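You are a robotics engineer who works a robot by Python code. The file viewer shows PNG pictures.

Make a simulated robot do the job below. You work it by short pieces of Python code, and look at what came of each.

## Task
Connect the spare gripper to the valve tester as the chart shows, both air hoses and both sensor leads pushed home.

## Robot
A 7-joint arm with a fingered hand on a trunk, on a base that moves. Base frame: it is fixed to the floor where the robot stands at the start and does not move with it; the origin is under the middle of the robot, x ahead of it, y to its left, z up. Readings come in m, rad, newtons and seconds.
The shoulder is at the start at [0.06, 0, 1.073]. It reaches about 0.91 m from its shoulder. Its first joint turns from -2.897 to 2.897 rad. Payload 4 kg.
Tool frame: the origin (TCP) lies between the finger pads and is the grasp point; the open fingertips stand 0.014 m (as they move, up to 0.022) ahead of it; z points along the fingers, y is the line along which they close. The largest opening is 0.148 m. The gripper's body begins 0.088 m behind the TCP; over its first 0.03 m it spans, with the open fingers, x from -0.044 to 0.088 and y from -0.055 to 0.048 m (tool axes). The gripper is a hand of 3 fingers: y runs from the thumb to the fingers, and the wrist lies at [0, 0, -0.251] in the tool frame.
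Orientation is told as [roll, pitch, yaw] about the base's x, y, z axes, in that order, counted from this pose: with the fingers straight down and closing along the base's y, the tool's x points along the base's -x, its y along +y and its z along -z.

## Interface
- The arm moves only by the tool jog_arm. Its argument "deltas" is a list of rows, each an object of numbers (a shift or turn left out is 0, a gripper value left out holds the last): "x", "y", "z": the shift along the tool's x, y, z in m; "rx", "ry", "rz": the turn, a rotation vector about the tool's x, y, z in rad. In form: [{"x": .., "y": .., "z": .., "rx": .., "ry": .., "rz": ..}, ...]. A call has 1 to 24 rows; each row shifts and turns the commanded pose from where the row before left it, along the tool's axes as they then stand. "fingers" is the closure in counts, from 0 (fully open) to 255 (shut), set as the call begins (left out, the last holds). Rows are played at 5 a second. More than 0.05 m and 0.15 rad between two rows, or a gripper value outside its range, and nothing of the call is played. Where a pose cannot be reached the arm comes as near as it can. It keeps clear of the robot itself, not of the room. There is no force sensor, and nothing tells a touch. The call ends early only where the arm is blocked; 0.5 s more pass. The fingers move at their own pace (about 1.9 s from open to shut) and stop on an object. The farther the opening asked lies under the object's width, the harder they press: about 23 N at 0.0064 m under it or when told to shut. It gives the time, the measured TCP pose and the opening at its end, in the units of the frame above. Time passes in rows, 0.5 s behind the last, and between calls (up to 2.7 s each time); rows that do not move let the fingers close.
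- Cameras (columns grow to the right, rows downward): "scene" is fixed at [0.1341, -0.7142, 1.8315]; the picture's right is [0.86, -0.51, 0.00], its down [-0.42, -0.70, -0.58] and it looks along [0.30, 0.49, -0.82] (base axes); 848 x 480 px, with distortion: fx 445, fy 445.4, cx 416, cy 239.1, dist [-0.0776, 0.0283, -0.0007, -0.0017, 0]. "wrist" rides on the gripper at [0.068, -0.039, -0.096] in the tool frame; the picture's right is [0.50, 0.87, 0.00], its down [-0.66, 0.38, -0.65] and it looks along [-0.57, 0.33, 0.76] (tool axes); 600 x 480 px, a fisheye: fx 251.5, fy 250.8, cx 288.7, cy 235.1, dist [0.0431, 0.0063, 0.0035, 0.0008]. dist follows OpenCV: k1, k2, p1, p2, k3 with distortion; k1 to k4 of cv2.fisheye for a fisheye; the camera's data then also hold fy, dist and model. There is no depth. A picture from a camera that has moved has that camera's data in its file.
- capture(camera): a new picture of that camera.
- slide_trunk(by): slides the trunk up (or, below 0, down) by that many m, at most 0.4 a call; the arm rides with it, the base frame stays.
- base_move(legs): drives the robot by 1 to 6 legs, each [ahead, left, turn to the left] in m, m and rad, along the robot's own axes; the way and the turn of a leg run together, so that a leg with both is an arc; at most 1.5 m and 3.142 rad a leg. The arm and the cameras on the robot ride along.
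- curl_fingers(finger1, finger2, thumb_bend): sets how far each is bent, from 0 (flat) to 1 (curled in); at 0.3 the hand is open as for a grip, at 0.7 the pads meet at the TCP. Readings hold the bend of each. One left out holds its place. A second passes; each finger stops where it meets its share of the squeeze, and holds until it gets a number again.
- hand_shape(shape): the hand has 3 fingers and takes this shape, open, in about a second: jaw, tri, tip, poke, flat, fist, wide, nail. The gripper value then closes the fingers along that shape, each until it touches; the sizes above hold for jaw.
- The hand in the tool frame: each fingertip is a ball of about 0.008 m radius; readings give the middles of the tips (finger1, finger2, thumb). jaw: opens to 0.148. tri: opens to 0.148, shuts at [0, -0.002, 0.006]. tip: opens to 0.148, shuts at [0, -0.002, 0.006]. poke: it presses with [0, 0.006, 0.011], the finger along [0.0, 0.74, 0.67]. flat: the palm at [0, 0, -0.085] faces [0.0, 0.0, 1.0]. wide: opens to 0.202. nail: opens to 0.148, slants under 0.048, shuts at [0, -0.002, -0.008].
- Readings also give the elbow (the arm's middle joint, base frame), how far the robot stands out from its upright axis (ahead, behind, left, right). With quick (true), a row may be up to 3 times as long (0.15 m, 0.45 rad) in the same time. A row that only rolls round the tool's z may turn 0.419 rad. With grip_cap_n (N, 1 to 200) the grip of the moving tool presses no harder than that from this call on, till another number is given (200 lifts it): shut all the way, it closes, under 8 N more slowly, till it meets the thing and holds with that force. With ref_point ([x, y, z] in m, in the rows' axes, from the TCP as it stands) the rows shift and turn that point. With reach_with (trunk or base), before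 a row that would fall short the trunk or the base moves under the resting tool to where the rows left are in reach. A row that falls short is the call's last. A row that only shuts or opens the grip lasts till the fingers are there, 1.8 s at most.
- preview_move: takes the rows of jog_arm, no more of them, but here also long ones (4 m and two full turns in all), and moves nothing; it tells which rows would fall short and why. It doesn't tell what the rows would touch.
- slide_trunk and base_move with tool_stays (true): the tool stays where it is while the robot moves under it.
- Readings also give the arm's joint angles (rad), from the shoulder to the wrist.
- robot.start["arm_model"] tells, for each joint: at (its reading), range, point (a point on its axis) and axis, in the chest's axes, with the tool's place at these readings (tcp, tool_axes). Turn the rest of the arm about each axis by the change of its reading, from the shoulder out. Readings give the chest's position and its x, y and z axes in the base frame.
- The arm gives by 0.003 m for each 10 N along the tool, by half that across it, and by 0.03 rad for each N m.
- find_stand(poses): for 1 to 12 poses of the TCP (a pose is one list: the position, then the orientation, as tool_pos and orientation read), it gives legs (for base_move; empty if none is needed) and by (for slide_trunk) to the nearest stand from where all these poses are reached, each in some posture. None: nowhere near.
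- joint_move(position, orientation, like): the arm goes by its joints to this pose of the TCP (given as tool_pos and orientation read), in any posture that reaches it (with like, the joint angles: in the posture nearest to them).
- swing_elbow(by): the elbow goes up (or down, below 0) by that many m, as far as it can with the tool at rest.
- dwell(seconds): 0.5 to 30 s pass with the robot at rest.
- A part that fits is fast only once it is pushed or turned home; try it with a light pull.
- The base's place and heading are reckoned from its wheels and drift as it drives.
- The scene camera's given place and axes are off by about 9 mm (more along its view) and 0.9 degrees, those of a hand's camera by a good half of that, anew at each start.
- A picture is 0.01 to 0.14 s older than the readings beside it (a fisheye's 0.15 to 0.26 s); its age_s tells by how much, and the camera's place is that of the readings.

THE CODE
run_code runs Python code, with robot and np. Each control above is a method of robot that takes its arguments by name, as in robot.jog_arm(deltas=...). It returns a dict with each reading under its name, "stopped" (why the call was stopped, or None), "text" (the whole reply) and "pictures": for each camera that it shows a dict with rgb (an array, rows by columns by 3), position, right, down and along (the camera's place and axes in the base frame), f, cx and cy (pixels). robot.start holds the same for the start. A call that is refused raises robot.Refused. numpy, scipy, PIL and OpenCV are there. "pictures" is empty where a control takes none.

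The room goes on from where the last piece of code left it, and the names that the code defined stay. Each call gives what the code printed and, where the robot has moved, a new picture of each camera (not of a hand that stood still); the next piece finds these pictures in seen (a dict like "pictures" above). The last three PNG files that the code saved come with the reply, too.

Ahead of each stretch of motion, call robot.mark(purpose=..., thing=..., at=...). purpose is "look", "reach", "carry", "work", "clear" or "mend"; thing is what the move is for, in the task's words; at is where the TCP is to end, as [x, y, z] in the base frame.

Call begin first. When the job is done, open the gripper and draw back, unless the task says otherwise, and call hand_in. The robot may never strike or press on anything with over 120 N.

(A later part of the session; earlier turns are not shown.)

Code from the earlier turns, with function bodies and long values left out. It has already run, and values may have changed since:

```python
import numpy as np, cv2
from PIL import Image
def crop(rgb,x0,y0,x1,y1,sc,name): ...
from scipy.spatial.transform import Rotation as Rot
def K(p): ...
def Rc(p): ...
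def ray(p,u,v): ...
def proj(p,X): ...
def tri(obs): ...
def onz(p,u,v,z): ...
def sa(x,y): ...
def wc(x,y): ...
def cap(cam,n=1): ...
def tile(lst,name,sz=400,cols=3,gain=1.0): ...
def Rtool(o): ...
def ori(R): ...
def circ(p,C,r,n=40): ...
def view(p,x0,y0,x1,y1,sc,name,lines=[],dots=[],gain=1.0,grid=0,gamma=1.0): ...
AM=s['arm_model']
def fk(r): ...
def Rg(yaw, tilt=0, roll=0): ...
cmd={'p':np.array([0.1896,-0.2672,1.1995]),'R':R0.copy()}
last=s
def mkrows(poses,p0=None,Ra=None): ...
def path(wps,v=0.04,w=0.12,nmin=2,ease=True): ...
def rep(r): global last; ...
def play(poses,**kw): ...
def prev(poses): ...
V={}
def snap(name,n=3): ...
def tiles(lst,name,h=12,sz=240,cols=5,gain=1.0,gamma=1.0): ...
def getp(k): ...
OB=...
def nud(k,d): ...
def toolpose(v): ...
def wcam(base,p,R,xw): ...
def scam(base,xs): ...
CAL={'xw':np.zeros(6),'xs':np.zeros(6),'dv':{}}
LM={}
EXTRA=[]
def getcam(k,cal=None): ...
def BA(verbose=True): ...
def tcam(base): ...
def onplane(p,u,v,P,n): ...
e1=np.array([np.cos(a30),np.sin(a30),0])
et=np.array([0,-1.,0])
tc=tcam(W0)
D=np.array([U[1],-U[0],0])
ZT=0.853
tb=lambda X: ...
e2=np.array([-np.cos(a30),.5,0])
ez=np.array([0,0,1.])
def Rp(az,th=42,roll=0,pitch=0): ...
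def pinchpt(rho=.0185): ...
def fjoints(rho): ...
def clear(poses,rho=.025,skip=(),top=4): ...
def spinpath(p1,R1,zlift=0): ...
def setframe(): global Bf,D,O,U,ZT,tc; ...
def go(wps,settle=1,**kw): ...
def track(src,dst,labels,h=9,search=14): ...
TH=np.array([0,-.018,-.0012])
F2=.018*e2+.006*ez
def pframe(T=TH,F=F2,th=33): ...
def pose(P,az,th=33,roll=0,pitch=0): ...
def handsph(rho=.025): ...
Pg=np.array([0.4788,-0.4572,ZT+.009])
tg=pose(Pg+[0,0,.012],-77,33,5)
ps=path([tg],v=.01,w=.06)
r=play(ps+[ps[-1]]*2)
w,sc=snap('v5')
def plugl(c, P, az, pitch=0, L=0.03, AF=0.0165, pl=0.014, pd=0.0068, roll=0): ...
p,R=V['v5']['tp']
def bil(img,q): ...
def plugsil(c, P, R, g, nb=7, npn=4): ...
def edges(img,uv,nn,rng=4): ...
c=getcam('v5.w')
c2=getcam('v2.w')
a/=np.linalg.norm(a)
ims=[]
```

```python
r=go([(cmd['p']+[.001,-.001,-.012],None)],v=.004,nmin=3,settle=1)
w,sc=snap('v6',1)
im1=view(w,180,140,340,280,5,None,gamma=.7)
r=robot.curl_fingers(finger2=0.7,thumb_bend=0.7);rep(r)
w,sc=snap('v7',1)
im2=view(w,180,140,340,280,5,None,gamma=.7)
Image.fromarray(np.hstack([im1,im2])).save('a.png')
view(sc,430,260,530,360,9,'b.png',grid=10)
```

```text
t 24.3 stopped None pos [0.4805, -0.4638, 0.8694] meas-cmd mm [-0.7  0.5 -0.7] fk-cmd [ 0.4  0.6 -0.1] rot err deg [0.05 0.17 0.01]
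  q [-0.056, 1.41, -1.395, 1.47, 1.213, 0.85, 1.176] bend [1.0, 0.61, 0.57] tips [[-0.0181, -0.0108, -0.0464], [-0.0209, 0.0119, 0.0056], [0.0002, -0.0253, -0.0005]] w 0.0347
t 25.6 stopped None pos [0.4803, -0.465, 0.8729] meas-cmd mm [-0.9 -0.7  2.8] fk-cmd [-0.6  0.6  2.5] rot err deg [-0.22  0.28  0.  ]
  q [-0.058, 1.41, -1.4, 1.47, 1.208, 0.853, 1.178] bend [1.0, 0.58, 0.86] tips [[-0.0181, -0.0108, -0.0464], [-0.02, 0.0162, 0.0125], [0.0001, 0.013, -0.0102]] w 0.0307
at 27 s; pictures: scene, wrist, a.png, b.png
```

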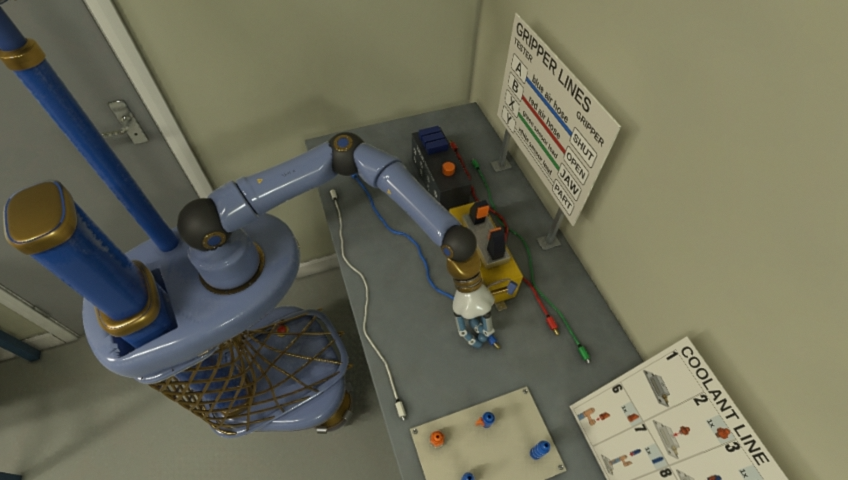

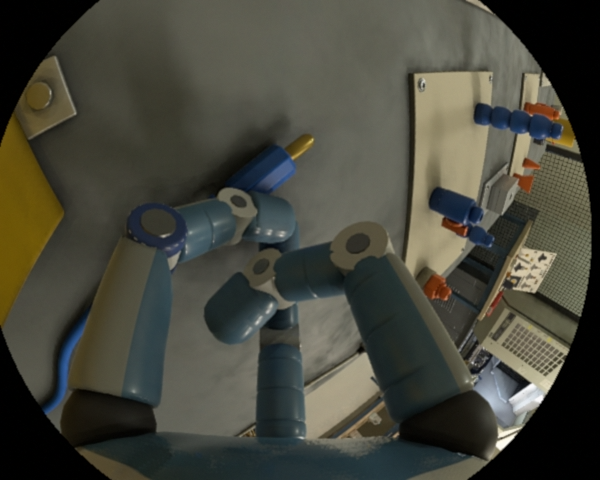

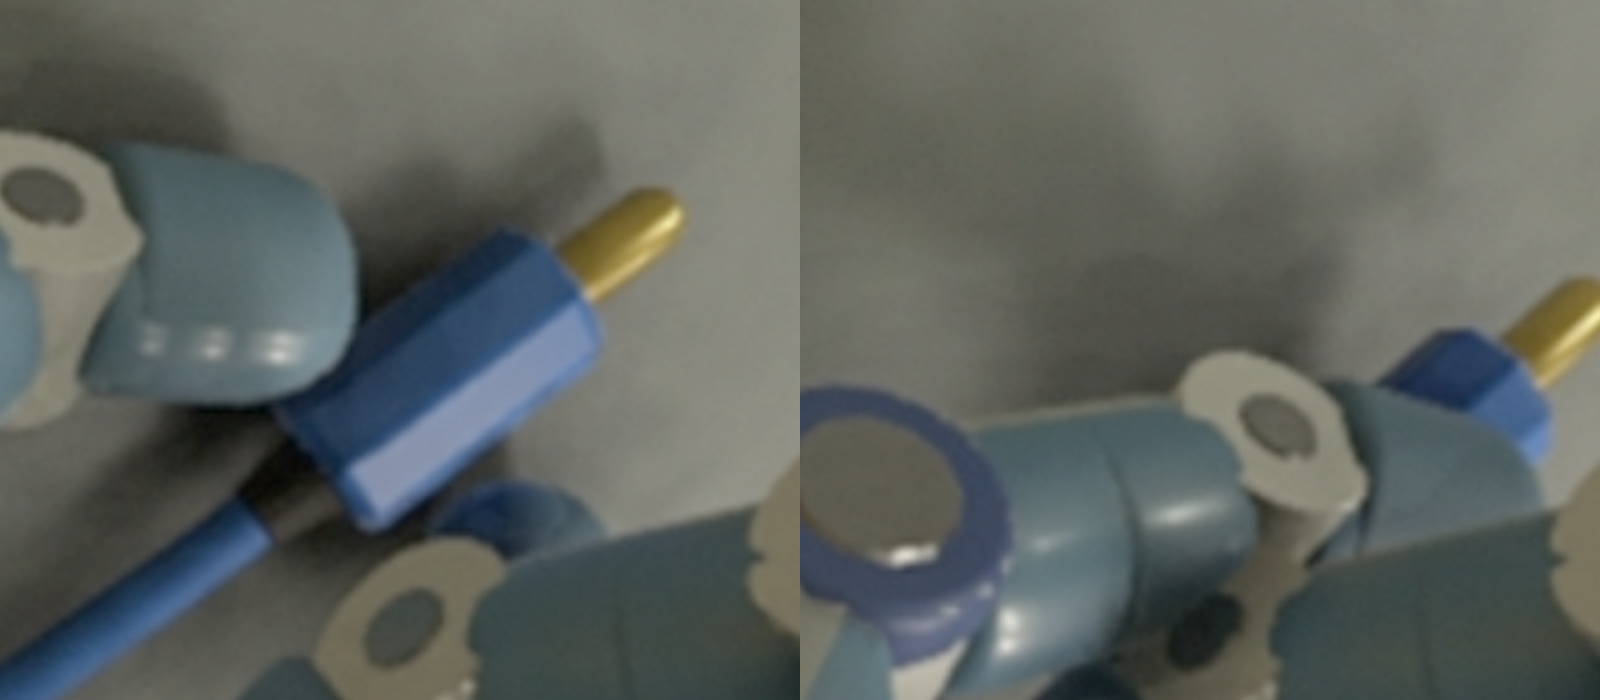

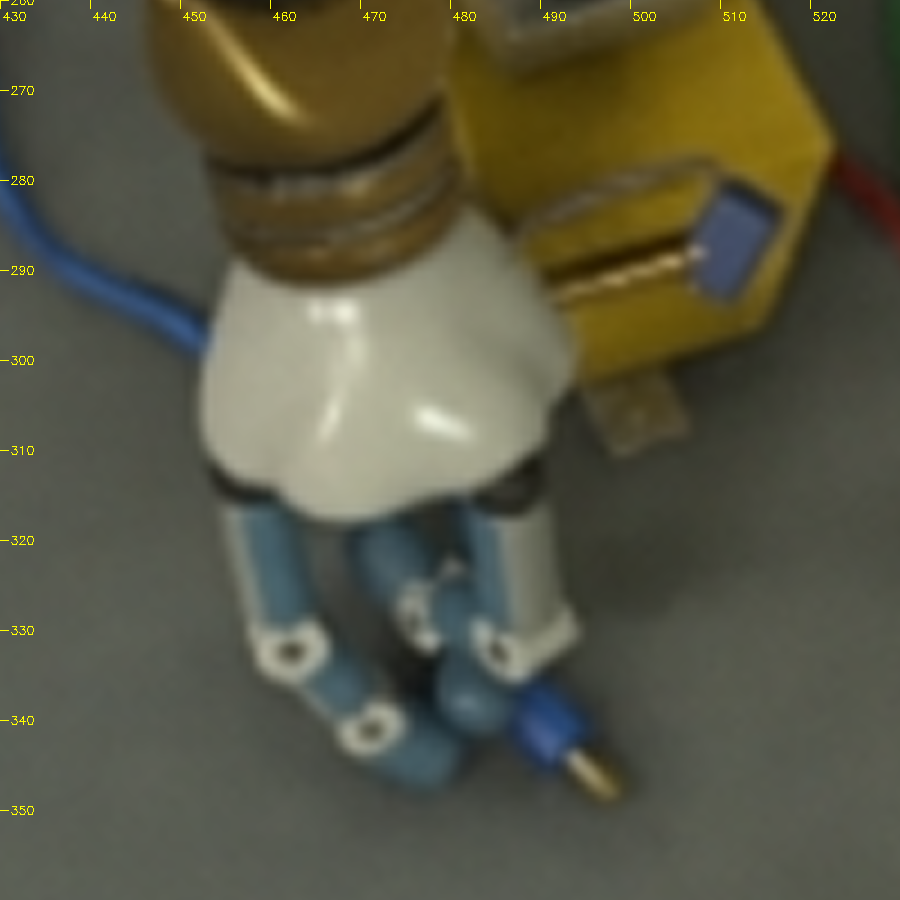

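```python
robot.mark(purpose='mend',thing='missed pinch on the blue air hose plug: lift and reset',at=[float(a) for a in cmd['p']+[0,0,.035]])
r=go([(cmd['p']+[0,0,.02],None)],v=.01,settle=0)
r=go([(cmd['p']+[0,0,.015],None)],v=.01,settle=4,fingers=190)
w,sc=snap('v8')
view(w,150,110,390,330,5,'a.png',[circ(tc,np.array(t),.008) for t in r['fingertips']],grid=10,gamma=.7)
view(sc,430,260,530,360,9,'b.png',grid=10)
```

```text
t 28.2 stopped None pos [0.4813, -0.4638, 0.8908] meas-cmd mm [0.1 0.5 0.7] fk-cmd [ 0.6  0.8 -0.3] rot err deg [-0.07  0.21 -0.1 ]
  q [-0.058, 1.379, -1.415, 1.466, 1.183, 0.876, 1.178] bend [1.0, 0.68, 0.74] tips [[-0.0181, -0.0108, -0.0464], [-0.0117, 0.0016, 0.008], [-0.0002, 0.0008, -0.002]] w 0.0336
t 29.4 stopped None pos [0.4821, -0.4642, 0.9066] meas-cmd mm [0.9 0.1 1.5] fk-cmd [0.7 0.3 1.7] rot err deg [-0.07  0.21 -0.1 ]
  q [-0.059, 1.354, -1.433, 1.461, 1.161, 0.897, 1.182] bend [0.6, 0.6, 0.6] tips [[0.0234, 0.0126, 0.0065], [-0.0232, 0.0126, 0.0063], [0.0, -0.0273, 0.0065]] w 0.0371
at 29 s; pictures: scene, wrist, a.png, b.png
```

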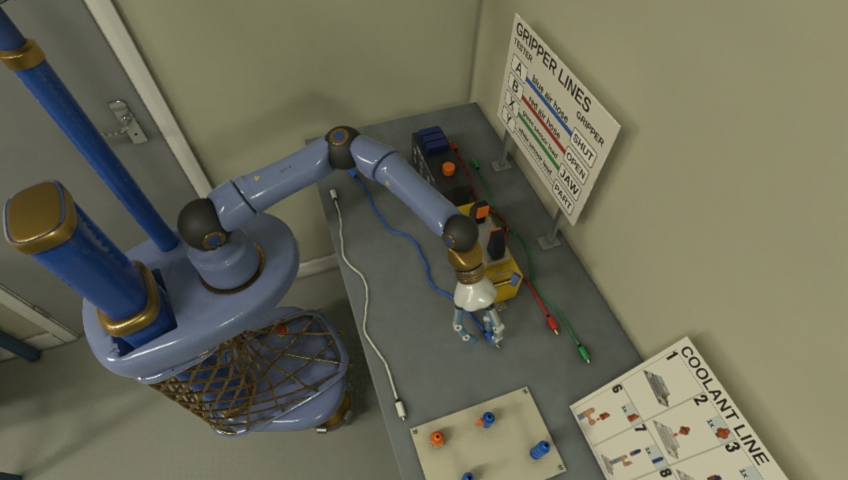

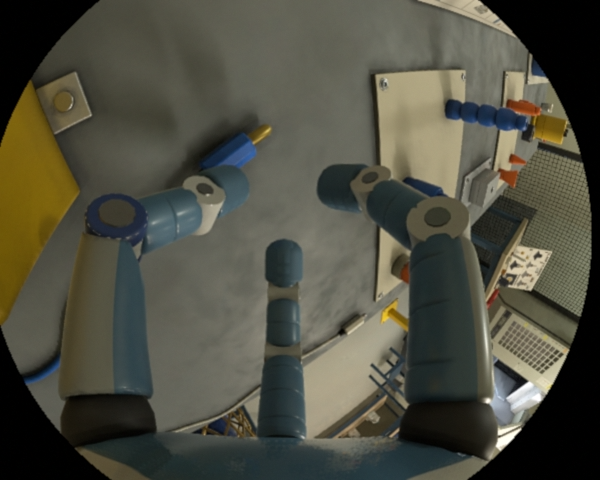

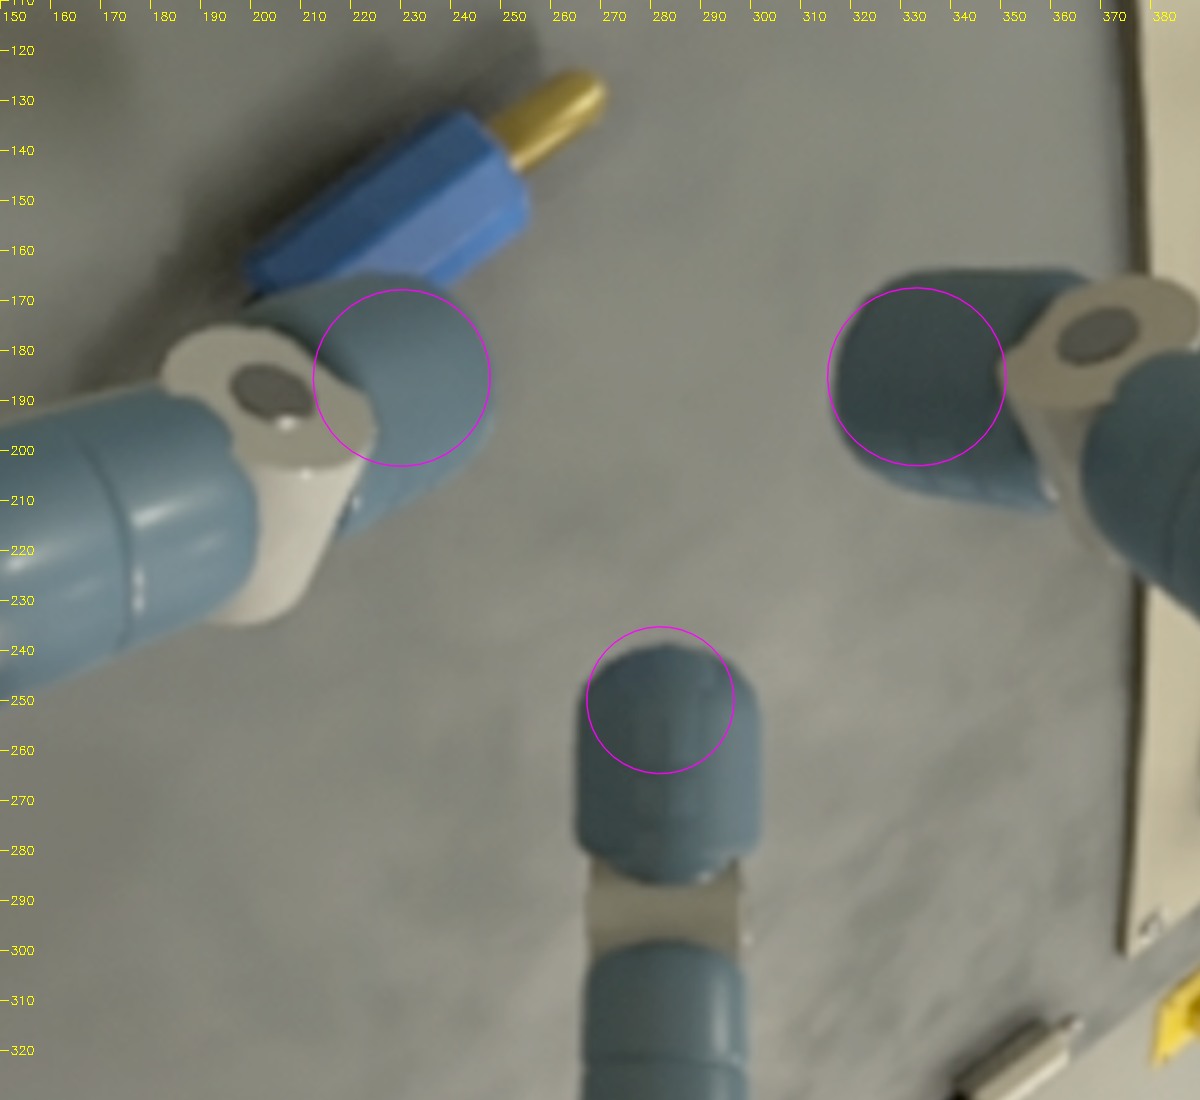

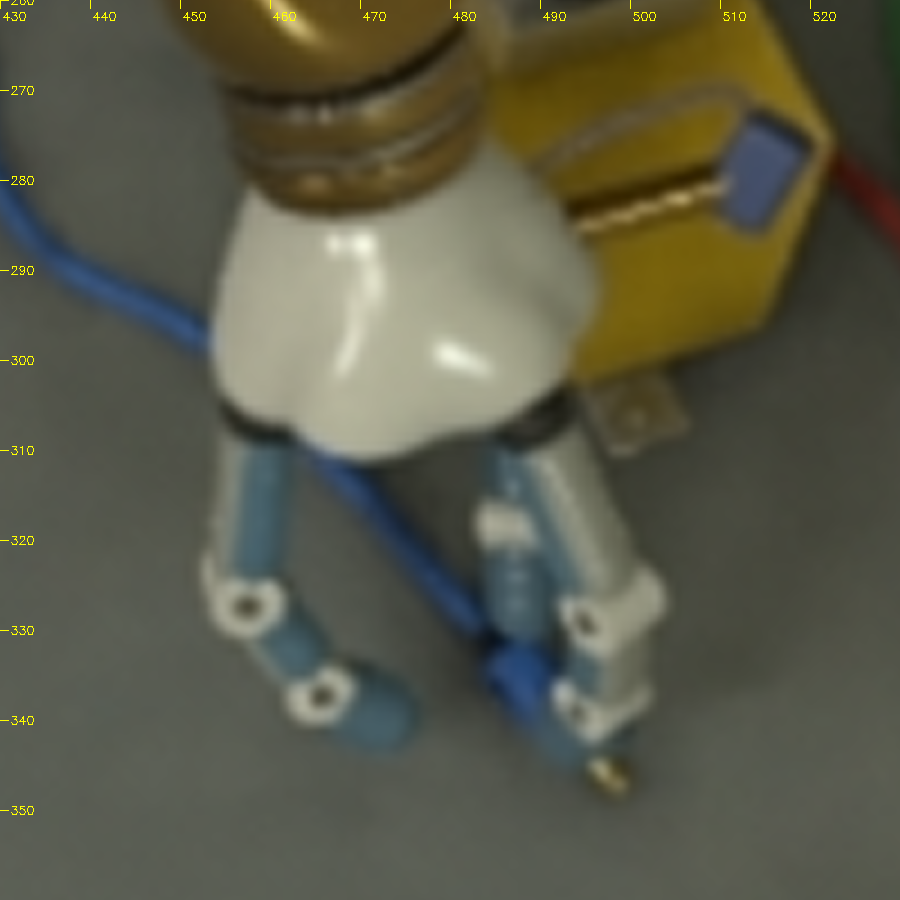

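```python
r=robot.curl_fingers(thumb_bend=1.0);rep(r)
r=robot.dwell(seconds=1.5);rep(r)
w,sc=snap('v9',1)
view(w,100,100,460,400,3.3,'a.png',[circ(tc,np.array(t),.008) for t in r['fingertips']],grid=10,gamma=.7)
```

```text
t 30.7 stopped None pos [0.4821, -0.4642, 0.9066] meas-cmd mm [0.9 0.1 1.5] fk-cmd [0.7 0.3 1.7] rot err deg [-0.07  0.21 -0.1 ]
  q [-0.059, 1.354, -1.433, 1.461, 1.161, 0.897, 1.182] bend [0.6, 0.6, 1.0] tips [[0.0234, 0.0126, 0.0065], [-0.0232, 0.0126, 0.0063], [-0.0004, 0.027, -0.0336]] w 0.0335
t 32.2 stopped None pos [0.4821, -0.4642, 0.9066] meas-cmd mm [0.9 0.1 1.5] fk-cmd [0.4 0.3 0.9] rot err deg [-0.07  0.21 -0.1 ]
  q [-0.059, 1.356, -1.433, 1.461, 1.161, 0.897, 1.182] bend [0.6, 0.6, 1.0] tips [[0.0234, 0.0126, 0.0065], [-0.0232, 0.0126, 0.0063], [0.0003, 0.029, -0.0376]] w 0.0374
at 32 s; pictures: scene, wrist, a.png
```

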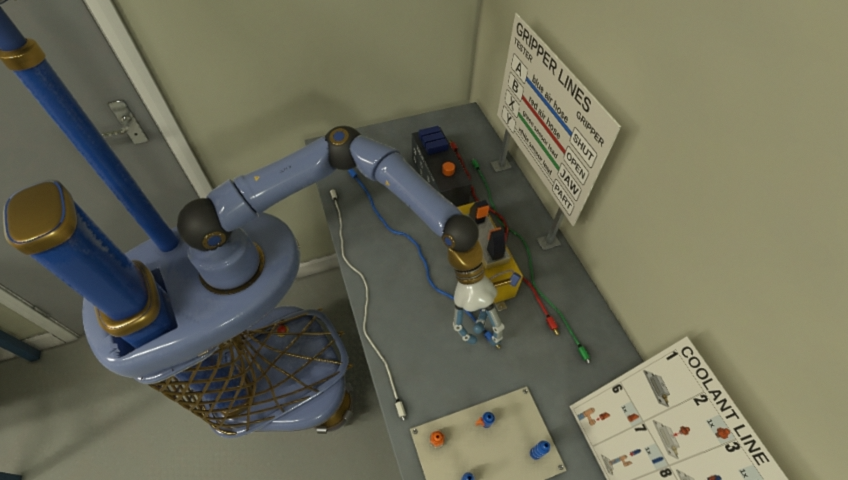

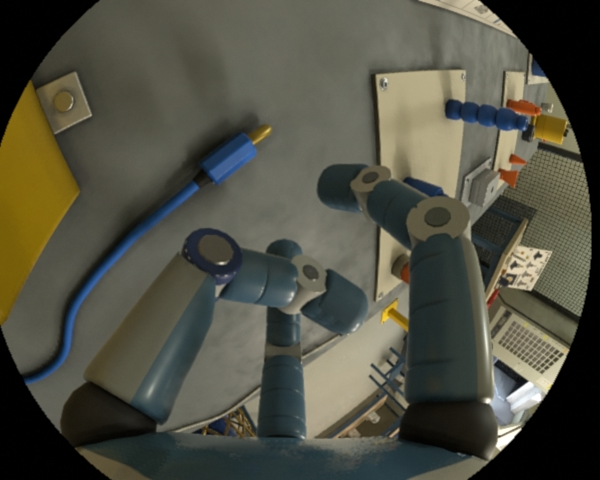

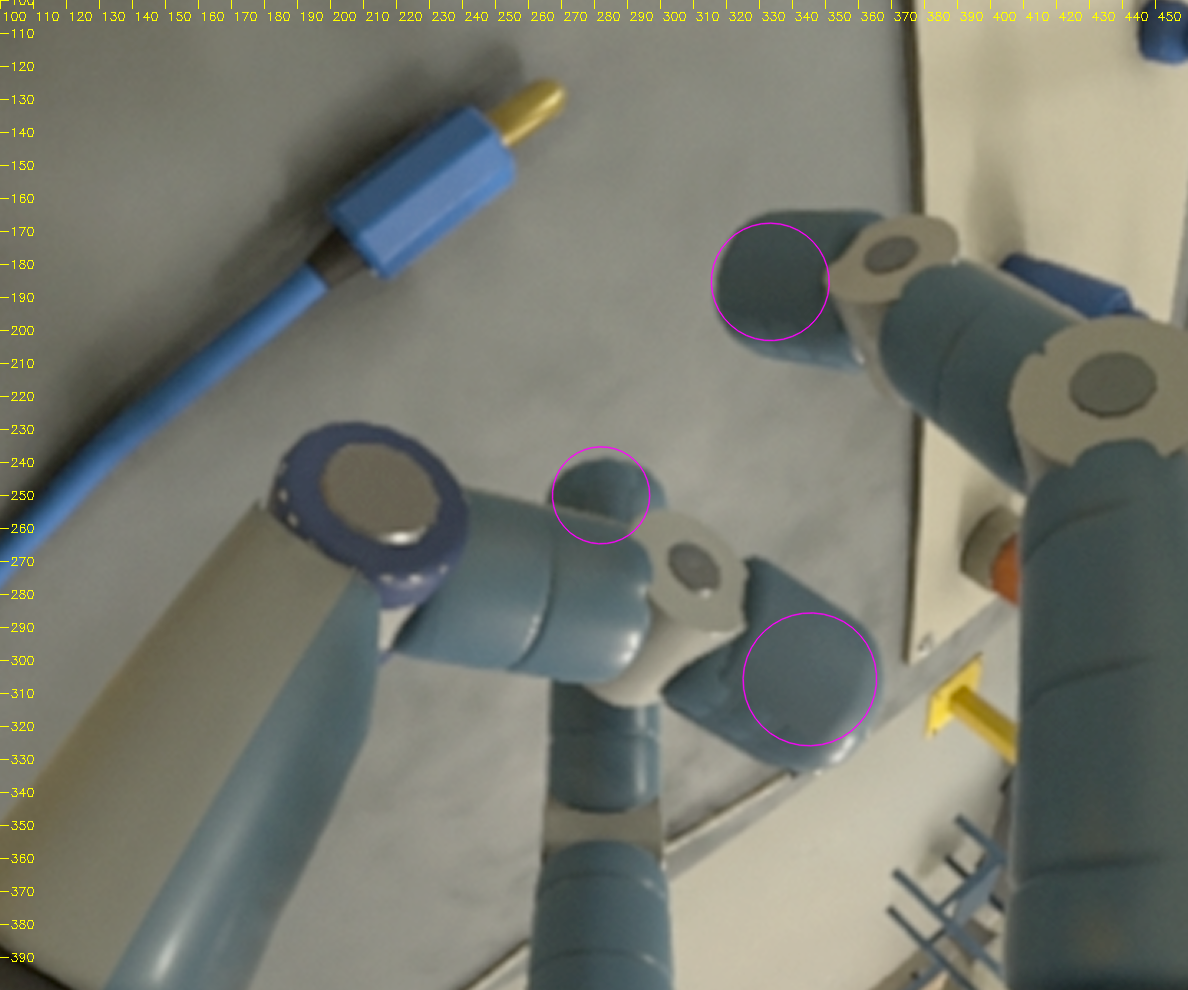

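```python
AX=np.array([np.array(a)/np.linalg.norm(a) for a in AM['axis']]);PT=np.array(AM['point']);AT=np.array(AM['at']);RG=np.array(AM['range'])
def rodr(a,t):
    Kx=np.array([[0,-a[2],a[1]],[a[2],0,-a[0]],[-a[1],a[0],0]]);return np.eye(3)+np.sin(t)*Kx+(1-np.cos(t))*Kx@Kx
def fkq(q):
    R=np.eye(3);t=np.zeros(3);ax=[];pt=[]
    for i in range(7):
        ax.append(R@AX[i]);pt.append(R@PT[i]+t);Ri=rodr(AX[i],q[i]-AT[i]);t=t+R@(PT[i]-Ri@PT[i]);R=R@Ri
    p=R@np.array(AM['tcp'])+t;Rr=R@np.array(AM['tool_axes']).T;ax=np.array(ax);pt=np.array(pt)
    return p,Rr,np.vstack([np.cross(ax,p-pt).T,ax.T]),pt
def ik(p,R,q0,fix=None,chest=np.array([0,0,1.072]),it=60):
    q=np.array(q0,float)
    for i in range(it):
        pp,RR,J,pt=fkq(q);e=np.r_[p-chest-pp,.3*Rot.from_matrix(R@RR.T).as_rotvec()];J=J*np.r_[1,1,1,.3,.3,.3][:,None]
        if np.linalg.norm(e)<1e-4: return q,pt+chest
        if fix is not None: J[:,fix]=0
        dq=J.T@np.linalg.solve(J@J.T+1e-4*np.eye(6),e);q+=dq*min(1,.4/np.abs(dq).max())
    return None,None
F1=.018*e1+.006*ez
def pframe(T=F2,F=F1,th=30):
    l=(T-F)/np.linalg.norm(T-F);zp=ez-(ez@l)*l;zp/=np.linalg.norm(zp);fp=np.cross(zp,l)
    t=np.radians(th);a=np.cos(t)*fp+np.sin(t)*zp;up=np.cross(a,l)
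    return (T+F)/2,np.array([a,l,up])
print(pframe())
def handsph(rho=.025):
    C=[];nm=[];Jf=fjoints(rho);Jf[0]=(.038,-.092)
    for e,J,n in((e2,Jf,'f2'),(e1,Jf,'f1'),(et,[(.038,-.092),(.024,-.045),(-.008,-.029),(-.029,-.038)],'th')):
        rr=[.013,.013,.011,.0085]
        for i in range(3):
            for t in np.linspace(0,1,5):
                a=np.array(J[i])*(1-t)+np.array(J[i+1])*t;C.append([*(a[0]*e+a[1]*ez),rr[i]*(1-t)+rr[i+1]*t]);nm.append(n+str(i))
    for z,rr in((-.125,.05),(-.16,.042),(-.2,.042),(-.251,.05)): C.append([0,0,z,rr]);nm.append('palm%.2f'%z)
    for t in(0,.5,1): C.append([.071-.035*t,-.039+.02*t,-.103-.035*t,.018-.008*t]);nm.append('cam')
    return np.array(C),nm
c=getcam('v9.w');bb=onz(c,203,178,ZT+.0075);bp=onz(c,271,128,ZT+.0075);print(bb,bp,np.degrees(np.arctan2(*(bp-bb)[1::-1])),np.linalg.norm(bp-bb))
keys={'blueR':([.503,-.457,.862],-80),'whiteR':([.246,-.49,.862],-102),'blueL':([.477,.165,.862],87),'whiteL':([.382,.118,.862],77),'OPEN':(LM['OPEN']-.02*D,-12.7),'SHUT':(LM['SHUT']-.02*D,-12.7),'Y':(LM['Y']-.02*D,-12.7),'A':(LM['A']-.02*D,-12.7)}
qn=np.array(last['joint angles'])
def study(P,az,th=28,chest=np.array([0,0,1.072]),q3s=(-2.0,-1.7,-1.4,-1.0,-.5,0,.5,1.0)):
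    p,R=pose(P,az,th)
    for q3 in q3s:
        q0=np.array([0,.9,q3,1.5,-q3*.7,.8,2.5]);q,pt=ik(p,R,q0,2,chest)
        if q is not None:
            if q[5]<0: q[4]+=np.pi;q[5]*=-1;q[6]+=np.pi
            q[4]=(q[4]+np.pi)%(2*np.pi)-np.pi;q[6]%=2*np.pi
            print('   ',q.round(2),'elbow',pt[3].round(2))
for k,(P,az) in keys.items(): print(k);study(P,az)
```

```text
(array([0.   , 0.009, 0.006]), array([[-0.   , -0.866,  0.5  ],
       [-1.   ,  0.   ,  0.   ],
       [-0.   , -0.5  , -0.866]]))
[ 0.5033 -0.4478  0.8609] [ 0.5062 -0.4965  0.8609] -86.57836469712265 0.048780851791539584
blueR
    [ 0.06  1.86 -2.    1.43  1.92  1.44  3.18] elbow [ 0.38 -0.05  0.99]
    [-0.01  1.63 -1.7   1.43  1.66  1.2   3.12] elbow [ 0.4  -0.03  1.06]
    [-0.    1.38 -1.4   1.43  1.35  0.94  3.14] elbow [ 0.39 -0.04  1.13]
    [ 0.11  1.1  -1.    1.43  0.87  0.66  3.34] elbow [ 0.36 -0.07  1.21]
    [ 0.37  0.9  -0.5   1.43  0.11  0.52  3.83] elbow [ 0.32 -0.12  1.26]
    [ 0.69  0.84  0.    1.43 -0.59  0.58  4.31] elbow [ 0.27 -0.17  1.27]
    [ 1.    0.9   0.5   1.43 -1.09  0.77  4.58] elbow [ 0.23 -0.23  1.26]
    [ 1.26  1.1   1.    1.43 -1.51  1.07  4.68] elbow [ 0.18 -0.28  1.21]
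whiteR
    [ 0.24  2.02 -2.    1.94  1.99  1.62  2.96] elbow [ 0.35 -0.11  0.94]
    [ 0.13  1.67 -1.7   1.94  1.75  1.26  2.85] elbow [ 0.39 -0.08  1.04]
    [ 0.14  1.26 -1.4   1.94  1.49  0.84  2.83] elbow [ 0.37 -0.08  1.17]
    [ 0.32  0.87 -1.    1.94  1.    0.42  3.07] elbow [ 0.31 -0.11  1.28]
    [ 0.67  0.64 -0.5   1.94 -0.14  0.26  4.03] elbow [ 0.23 -0.15  1.32]
    [ 1.07  0.58  0.    1.94 -0.93  0.39  4.69] elbow [ 0.16 -0.19  1.33]
    [ 1.47  0.64  0.5   1.94 -1.29  0.61  4.91] elbow [ 0.1  -0.22  1.32]
    [ 1.82  0.87  1.    1.94 -1.56  0.95  4.98] elbow [ 0.02 -0.27  1.28]
blueL
    [-2.41 -0.94 -2.    2.01 -0.65  0.6   2.3 ] elbow [ 0.29 -0.16  1.26]
    [-2.3  -1.29 -1.7   2.01 -1.14  0.9   2.65] elbow [ 0.3  -0.22  1.16]
    [-1.09  1.24 -1.4   2.01  1.66  1.64  0.72] elbow [0.24 0.27 1.18]
    [-0.9   0.82 -1.    2.01  1.38  1.19  0.75] elbow [0.25 0.19 1.29]
    [-0.54  0.6  -0.5   2.01  1.11  0.87  0.87] elbow [0.25 0.1  1.33]
    [-0.13  0.54  0.    2.01  0.83  0.67  1.06] elbow [0.26 0.03 1.34]
    [0.28 0.6  0.5  2.01 0.41 0.53 1.4 ] elbow [ 0.27 -0.04  1.33]
    [ 0.65  0.82  1.    2.01 -0.38  0.53  2.07] elbow [ 0.29 -0.13  1.29]
whiteL
    [-1.03  2.23 -2.    2.43  2.38  2.65  1.11] elbow [0.23 0.22 0.88]
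    [-2.01 -1.1  -1.7   2.43 -1.24  0.65  2.95] elbow [ 0.22 -0.26  1.22]
    [-1.18  1.02 -1.4   2.43  1.59  1.46  0.57] elbow [0.2  0.25 1.24]
    [-0.92  0.55 -1.    2.43  1.41  0.94  0.6 ] elbow [0.2  0.13 1.35]
    [-0.49  0.37 -0.5   2.43  1.26  0.68  0.69] elbow [0.2  0.06 1.38]
    [-0.03  0.33  0.    2.43  1.12  0.53  0.8 ] elbow [0.2  0.   1.38]
    [0.43 0.37 0.5  2.43 0.89 0.39 1.  ] elbow [ 0.2  -0.05  1.38]
    [0.86 0.55 1.   2.43 0.07 0.26 1.76] elbow [ 0.21 -0.13  1.35]
OPEN
    [ 0.    1.82 -2.    1.71  2.28  1.88  1.94] elbow [ 0.39 -0.03  1.01]
    [-0.09  1.51 -1.7   1.71  1.97  1.6   1.77] elbow [ 0.4  -0.01  1.1 ]
    [-0.08  1.18 -1.4   1.71  1.7   1.28  1.68] elbow [ 0.38 -0.01  1.19]
    [ 0.07  0.86 -1.    1.71  1.39  0.91  1.69] elbow [ 0.32 -0.05  1.28]
    [ 0.38  0.65 -0.5   1.71  1.02  0.63  1.85] elbow [ 0.27 -0.1   1.32]
    [0.75 0.6  0.   1.71 0.56 0.46 2.16] elbow [ 0.22 -0.15  1.33]
    [ 1.12  0.65  0.5   1.71 -0.12  0.41  2.69] elbow [ 0.18 -0.2   1.32]
    [ 1.43  0.86  1.    1.71 -0.89  0.57  3.27] elbow [ 0.13 -0.26  1.28]
SHUT
    [-0.31  1.86 -2.    1.91  2.21  1.87  2.06] elbow [0.38 0.07 0.99]
    [-0.42  1.49 -1.7   1.91  1.92  1.52  1.87] elbow [0.38 0.1  1.1 ]
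    [-0.41  1.1  -1.4   1.91  1.66  1.12  1.78] elbow [0.35 0.09 1.22]
    [-0.23  0.74 -1.    1.91  1.38  0.73  1.81] elbow [0.3  0.03 1.31]
    [ 0.12  0.54 -0.5   1.91  1.01  0.45  2.  ] elbow [ 0.26 -0.04  1.34]
    [0.52 0.49 0.   1.91 0.47 0.31 2.42] elbow [ 0.23 -0.09  1.35]
    [ 0.92  0.54  0.5   1.91 -0.36  0.29  3.15] elbow [ 0.2  -0.15  1.34]
    [ 1.27  0.74  1.    1.91 -1.1   0.5   3.72] elbow [ 0.16 -0.22  1.31]
Y
    [-0.76  1.87 -2.    1.97  2.08  1.73  2.39] elbow [0.32 0.2  0.99]
    [-0.87  1.48 -1.7   1.97  1.82  1.35  2.23] elbow [0.3  0.23 1.11]
    [-0.86  1.07 -1.4   1.97  1.57  0.92  2.17] elbow [0.28 0.2  1.23]
    [-0.68  0.7  -1.    1.97  1.23  0.52  2.28] elbow [0.26 0.12 1.32]
    [-0.32  0.51 -0.5   1.97  0.62  0.28  2.73] elbow [0.25 0.04 1.35]
    [ 0.09  0.46  0.    1.97 -0.26  0.24  3.51] elbow [ 0.24 -0.02  1.36]
    [ 0.5   0.51  0.5   1.97 -0.93  0.36  4.08] elbow [ 0.24 -0.08  1.35]
    [ 0.86  0.7   1.    1.97 -1.35  0.62  4.34] elbow [ 0.23 -0.16  1.32]
A
    [-2.66 -0.93 -2.    1.74 -1.49  1.    4.6 ] elbow [ 0.32 -0.1   1.26]
    [-1.13  1.51 -1.7   1.75  1.68  1.24  2.72] elbow [0.24 0.29 1.1 ]
    [-1.13  1.17 -1.4   1.75  1.39  0.89  2.73] elbow [0.23 0.27 1.2 ]
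    [-0.97  0.84 -1.    1.75  0.91  0.55  2.96] elbow [0.23 0.2  1.28]
    [-0.65  0.63 -0.5   1.75  0.13  0.39  3.55] elbow [0.25 0.12 1.32]
    [-0.28  0.58  0.    1.75 -0.56  0.44  4.1 ] elbow [0.27 0.06 1.33]
    [ 0.09  0.63  0.5   1.75 -1.02  0.6   4.43] elbow [ 0.29 -0.    1.32]
    [ 0.41  0.84  1.    1.75 -1.39  0.89  4.59] elbow [ 0.31 -0.08  1.28]
at 32 s; pictures: none, as the robot has not moved
```

```python
cs=getcam('v9.s')
o,d=ray(cs,232,266)
for z in(.8,.85,.88,.91,.95): print(z,o+d*(z-o[2])/d[2])
c0=getcam('v0.w')
print('chest outline on z=.88',[onz(cs,u,v,.88)[:2].round(3).tolist() for u,v in[(299,255),(295,235),(280,217),(296,280),(280,305),(250,325),(200,352),(140,375)]])
print('wrist view',[onz(c0,u,v,.88)[:2].round(3).tolist() for u,v in[(380,130),(385,170),(410,203),(385,90),(405,50),(440,5)]])
def best7(P,az,th,chest,roll=0,q3s=(-1.7,-1.5,-1.3,-1.1)):
    p,R=pose(P,az,th,roll);out=[]
    for q3 in q3s:
        q,pt=ik(p,R,np.array([0,1.2,q3,1.5,1.4,.9,2.8]),2,np.array(chest))
        if q is not None: out.append((round(q[6]%(2*np.pi),2),q.round(2).tolist(),pt[3].round(2).tolist()))
    return min(out) if out else None
for ch in[(0,0,1.072),(.05,0,1.072),(.08,0,1.072),(.05,-.1,1.072),(.03,-.2,1.072),(.08,.1,1.072)]:
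    print(ch)
    for az,th in((-86,20),(-80,28),(-80,20)): print('   ',az,th,best7([.504,-.461,.862],az,th,ch))
for az,th,ro in[(-86,20,0),(-86,20,5),(-80,20,0),(-80,25,0),(-80,25,5),(-75,28,5),(-86,15,0)]:
    print(az,th,ro,end=' ');clear([pose([.504,-.463,.863],az,th,ro)],top=3)
for th in(15,20,25,28):
    print(th,end=' ');clear([pose(LM['SHUT']-.019*D,-12.7,th)],rho=.018,top=3)
```

```text
0.8 [0.0509 0.0804 0.8   ]
0.85 [0.0555 0.0419 0.85  ]
0.88 [0.0582 0.0187 0.88  ]
0.91 [ 0.0609 -0.0044  0.91  ]
0.95 [ 0.0646 -0.0352  0.95  ]
chest outline on z=.88 [[0.216, -0.039], [0.232, 0.024], [0.221, 0.101], [0.181, -0.103], [0.122, -0.146], [0.042, -0.158], [-0.078, -0.162], [-0.209, -0.146]]
wrist view [[0.154, -0.106], [0.208, -0.046], [0.233, 0.053], [0.096, -0.143], [0.024, -0.156], [-0.071, -0.156]]
(0, 0, 1.072)
    -86 20 (np.float64(3.3), [0.12, 1.59, -1.7, 1.22, 1.58, 1.34, 3.3], [0.39, -0.08, 1.07])
    -80 28 (np.float64(3.13), [0.0, 1.46, -1.5, 1.41, 1.46, 1.03, 3.13], [0.39, -0.04, 1.11])
    -80 20 (np.float64(3.17), [0.12, 1.59, -1.7, 1.26, 1.62, 1.34, 3.17], [0.39, -0.08, 1.07])
(0.05, 0, 1.072)
    -86 20 (np.float64(3.13), [0.08, 1.6, -1.7, 1.43, 1.62, 1.35, 3.13], [0.44, -0.06, 1.07])
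    -80 28 (np.float64(2.95), [-0.03, 1.44, -1.5, 1.6, 1.54, 1.02, 2.95], [0.45, -0.03, 1.11])
    -80 20 (np.float64(3.0), [0.08, 1.43, -1.5, 1.46, 1.47, 1.17, 3.0], [0.44, -0.06, 1.12])
(0.08, 0, 1.072)
    -86 20 (np.float64(3.03), [0.07, 1.6, -1.7, 1.54, 1.64, 1.35, 3.03], [0.47, -0.06, 1.07])
    -80 28 (np.float64(2.84), [-0.03, 1.43, -1.5, 1.7, 1.58, 1.01, 2.84], [0.47, -0.03, 1.12])
    -80 20 (np.float64(2.9), [0.07, 1.41, -1.5, 1.56, 1.49, 1.16, 2.9], [0.47, -0.06, 1.12])
(0.05, -0.1, 1.072)
    -86 20 (np.float64(3.12), [-0.22, 1.61, -1.7, 1.74, 1.6, 1.36, 3.12], [0.45, -0.06, 1.06])
    -80 28 (np.float64(2.97), [-0.32, 1.41, -1.5, 1.87, 1.51, 0.97, 2.97], [0.44, -0.03, 1.13])
    -80 20 (np.float64(2.99), [-0.22, 1.38, -1.5, 1.77, 1.45, 1.12, 2.99], [0.44, -0.06, 1.13])
(0.03, -0.2, 1.072)
    -86 20 (np.float64(3.26), [-0.49, 1.61, -1.7, 1.88, 1.53, 1.36, 3.26], [0.4, -0.07, 1.06])
    -80 28 (np.float64(3.16), [-0.59, 1.67, -1.7, 1.98, 1.6, 1.24, 3.16], [0.39, -0.04, 1.04])
    -80 20 (np.float64(3.13), [-0.49, 1.61, -1.7, 1.91, 1.57, 1.36, 3.13], [0.4, -0.07, 1.06])
(0.08, 0.1, 1.072)
    -86 20 (np.float64(3.15), [0.4, 1.58, -1.7, 1.1, 1.64, 1.33, 3.15], [0.44, -0.06, 1.07])
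    -80 28 (np.float64(2.92), [0.28, 1.47, -1.5, 1.32, 1.56, 1.05, 2.92], [0.45, -0.03, 1.1])
    -80 20 (np.float64(3.02), [0.39, 1.46, -1.5, 1.13, 1.48, 1.21, 3.02], [0.44, -0.06, 1.11])
-86 20 0 clear [('table', (-0.0001, 'f22', 0)), ('yellow', (0.0133, 'palm-0.12', 0)), ('jaws', (0.0409, 'palm-0.25', 0))]
-86 20 5 clear [('table', (-0.002, 'f12', 0)), ('yellow', (0.0177, 'f20', 0)), ('rail', (0.0533, 'palm-0.12', 0))]
-80 20 0 clear [('table', (-0.0001, 'f22', 0)), ('yellow', (0.0134, 'f20', 0)), ('jaws', (0.0475, 'palm-0.25', 0))]
-80 25 0 clear [('table', (-0.0004, 'f22', 0)), ('yellow', (0.0068, 'f20', 0)), ('jaws', (0.041, 'palm-0.25', 0))]
-80 25 5 clear [('table', (-0.0022, 'f12', 0)), ('yellow', (0.0112, 'f20', 0)), ('rail', (0.05, 'palm-0.12', 0))]
-75 28 5 clear [('table', (-0.0024, 'f12', 0)), ('yellow', (0.0088, 'f20', 0)), ('rail', (0.0509, 'palm-0.12', 0))]
-86 15 0 clear [('table', (0.0002, 'f22', 0)), ('yellow', (0.0215, 'palm-0.12', 0)), ('jaws', (0.0533, 'palm-0.25', 0))]
15 clear [('yellow', (-0.0014, 'th1', 0)), ('rail', (0.0002, 'th0', 0)), ('jaws', (0.0029, 'cam', 0))]
20 clear [('yellow', (0.0025, 'th1', 0)), ('rail', (0.0055, 'th0', 0)), ('jaws', (0.0133, 'cam', 0))]
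25 clear [('yellow', (0.0065, 'th1', 0)), ('rail', (0.0108, 'th0', 0)), ('jaws', (0.0182, 'th0', 0))]
28 clear [('yellow', (0.009, 'th1', 0)), ('rail', (0.0139, 'th0', 0)), ('jaws', (0.0213, 'th0', 0))]
at 32 s; pictures: none, as the robot has not moved
```

```python
Pb=bb+.016*(bp-bb)/np.linalg.norm(bp-bb);print(Pb)
p1=cmd['p']+[-.01,0,.06]
qa,_=ik(p1,cmd['R'],last['joint angles'],2)
ph,Rh=pose(Pb+[-.004,0,.085],-85,22)
qb,pt=ik(ph,Rh,np.array([0,1.3,-1.45,1.4,-1.75,-1.1,0.1]),2);print(qa,qb,pt[3],ph,ori(Rh))
chest=np.array([0,0,1.072])
tr=[fkq(qa+(qb-qa)*t) for t in np.linspace(0,1,25)]
print(np.array([a[0]+chest for a in tr])[::3]);clear([(a[0]+chest,a[1]) for a in tr],top=5)
```

```text
[ 0.5043 -0.4638  0.8609]
[-0.0607  1.2016 -1.433   1.4628  1.0046  0.9214  1.1936] [ 0.1161  1.2515 -1.45    1.2084 -1.9825 -1.1976  0.191 ] [ 0.3747 -0.0732  1.1737] [ 0.5008 -0.4699  0.9548] [-0.384  -0.      0.0873]
[[ 0.4711 -0.4643  0.9651]
 [ 0.4421 -0.5338  1.0318]
 [ 0.4583 -0.5781  1.1069]
 [ 0.5117 -0.5937  1.1592]
 [ 0.5783 -0.5846  1.1676]
 [ 0.6273 -0.5595  1.1294]
 [ 0.6338 -0.5283  1.0615]
 [ 0.5883 -0.4979  0.9933]
 [ 0.5008 -0.4699  0.9548]]
clear [('yellow', (0.0348, 'f21', 24)), ('jaws', (0.0437, 'palm-0.12', 22)), ('rail', (0.0626, 'f20', 24)), ('table', (0.0827, 'f12', 24)), ('cchart', (0.0835, 'f12', 9))]
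at 32 s; pictures: none, as the robot has not moved
```

```python
robot.mark(purpose='reach',thing='blue air hose, plug at the gripper end',at=[0.504,-0.468,0.871])
r=go([(p1,None)],v=.03,settle=0)
r=robot.joint_move(position=[float(a) for a in ph],orientation=[float(a) for a in ori(Rh)],like=[float(a) for a in qb])
cmd['p'],cmd['R']=ph.copy(),Rh.copy();rep(r)
w,sc=snap('v10')
view(w,0,0,600,480,2,'a.png',[circ(tc,np.array(t),.008) for t in r['fingertips']],dots=[proj(getcam('v10.w'),[bb,bp,LM['pl2'],LM['yb'],LM['tab1']])],grid=20)
```

```text
t 33.7 stopped None pos [0.4715, -0.464, 0.9673] meas-cmd mm [0.3 0.3 2.2] fk-cmd [0.6 1.1 1.8] rot err deg [-0.07  0.21 -0.1 ]
  q [-0.07, 1.265, -1.506, 1.463, 1.094, 0.977, 1.157] bend [0.6, 0.6, 0.99] tips [[0.0234, 0.0126, 0.0065], [-0.0232, 0.0126, 0.0063], [-0.0006, 0.0273, -0.0381]] w 0.0372
t 38.9 stopped None pos [0.5003, -0.4698, 0.9555] meas-cmd mm [-0.5  0.1  0.7] fk-cmd [ 1.1 -0.4 -0.3] rot err deg [ 0.12 -0.05  0.1 ]
  q [0.119, 1.243, -1.435, 1.208, -1.995, -1.189, 0.192] bend [0.6, 0.6, 1.0] tips [[0.0234, 0.0126, 0.0065], [-0.0234, 0.0137, 0.0061], [-0.0006, 0.0273, -0.0381]] w 0.037
at 39 s; pictures: scene, wrist, a.png
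```

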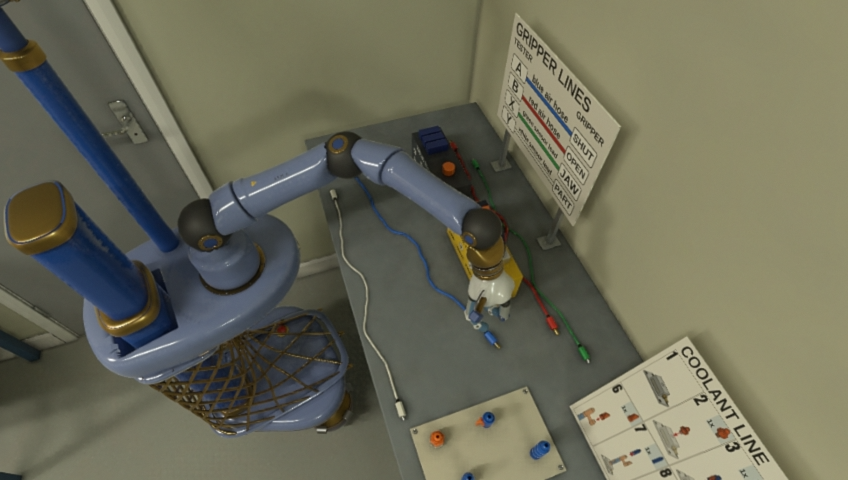

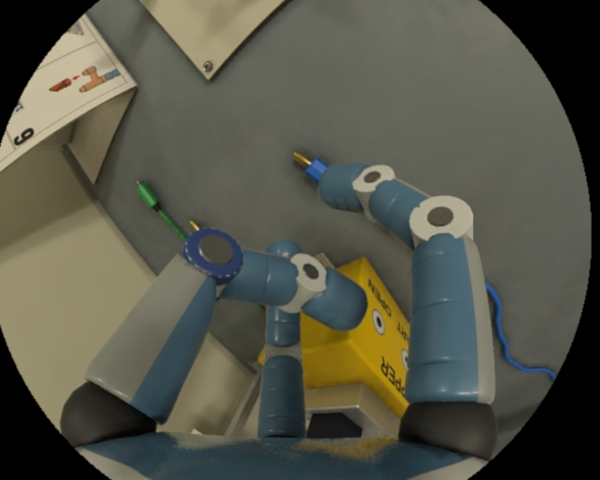

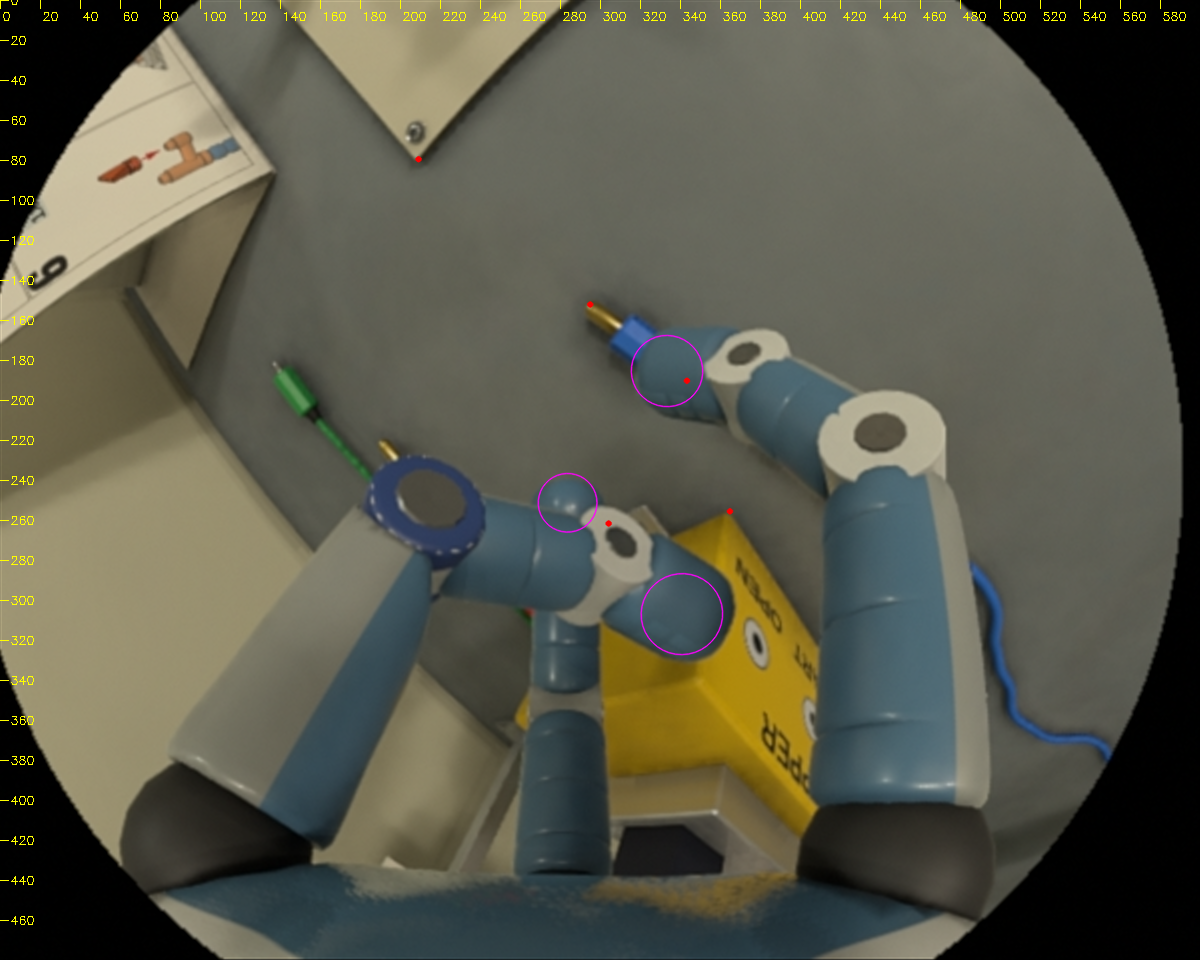

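```python
tg=pose(Pb+[-.0005,0,.016],-84,24);ps=path([tg],v=.025);clear(ps,rho=.0225)
r=robot.curl_fingers(finger1=0.62,finger2=0.62);rep(r)
r=play(ps+[ps[-1]]*2)
w,sc=snap('v11')
c=getcam('v11.w');az=np.degrees(np.arctan2(*(bp-bb)[1::-1]))
view(w,200,110,440,330,5,'a.png',[circ(tc,np.array(t),.008) for t in r['fingertips']]+plugl(c,bb+.004*(bp-bb)/np.linalg.norm(bp-bb),az,AF=.015,pl=.015),grid=10,gamma=.7)
p,R=V['v11']['tp'];print([p+R@np.array(t) for t in r['fingertips']])
```

```text
clear [('yellow', (0.0113, 'f20', 4)), ('table', (0.0141, 'f22', 4)), ('jaws', (0.0397, 'palm-0.20', 4)), ('rail', (0.0436, 'palm-0.12', 4))]
t 40.0 stopped None pos [0.5001, -0.4698, 0.9552] meas-cmd mm [-0.7  0.1  0.4] fk-cmd [ 1.3  0.2 -1. ] rot err deg [ 0.12 -0.05  0.1 ]
  q [0.119, 1.243, -1.433, 1.208, -1.995, -1.189, 0.192] bend [0.62, 0.62, 0.99] tips [[0.0196, 0.0112, 0.0055], [-0.0204, 0.0105, 0.0062], [-0.0006, 0.0273, -0.0381]] w 0.0363
t 41.5 stopped None pos [0.504, -0.4703, 0.8842] meas-cmd mm [-0.4 -0.8 -1.8] fk-cmd [ 0.9  1.  -1.1] rot err deg [-0.01 -0.   -0.16]
  q [0.08, 1.332, -1.365, 1.299, -1.922, -1.028, 0.155] bend [0.62, 0.62, 1.0] tips [[0.0196, 0.0112, 0.0055], [-0.0204, 0.0105, 0.0062], [-0.0006, 0.0273, -0.0381]] w 0.0362
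[array([ 0.4844, -0.4632,  0.8757]), array([ 0.5243, -0.4601,  0.8753]), array([ 0.5012, -0.4289,  0.909 ])]
at 42 s; pictures: scene, wrist, a.png
```

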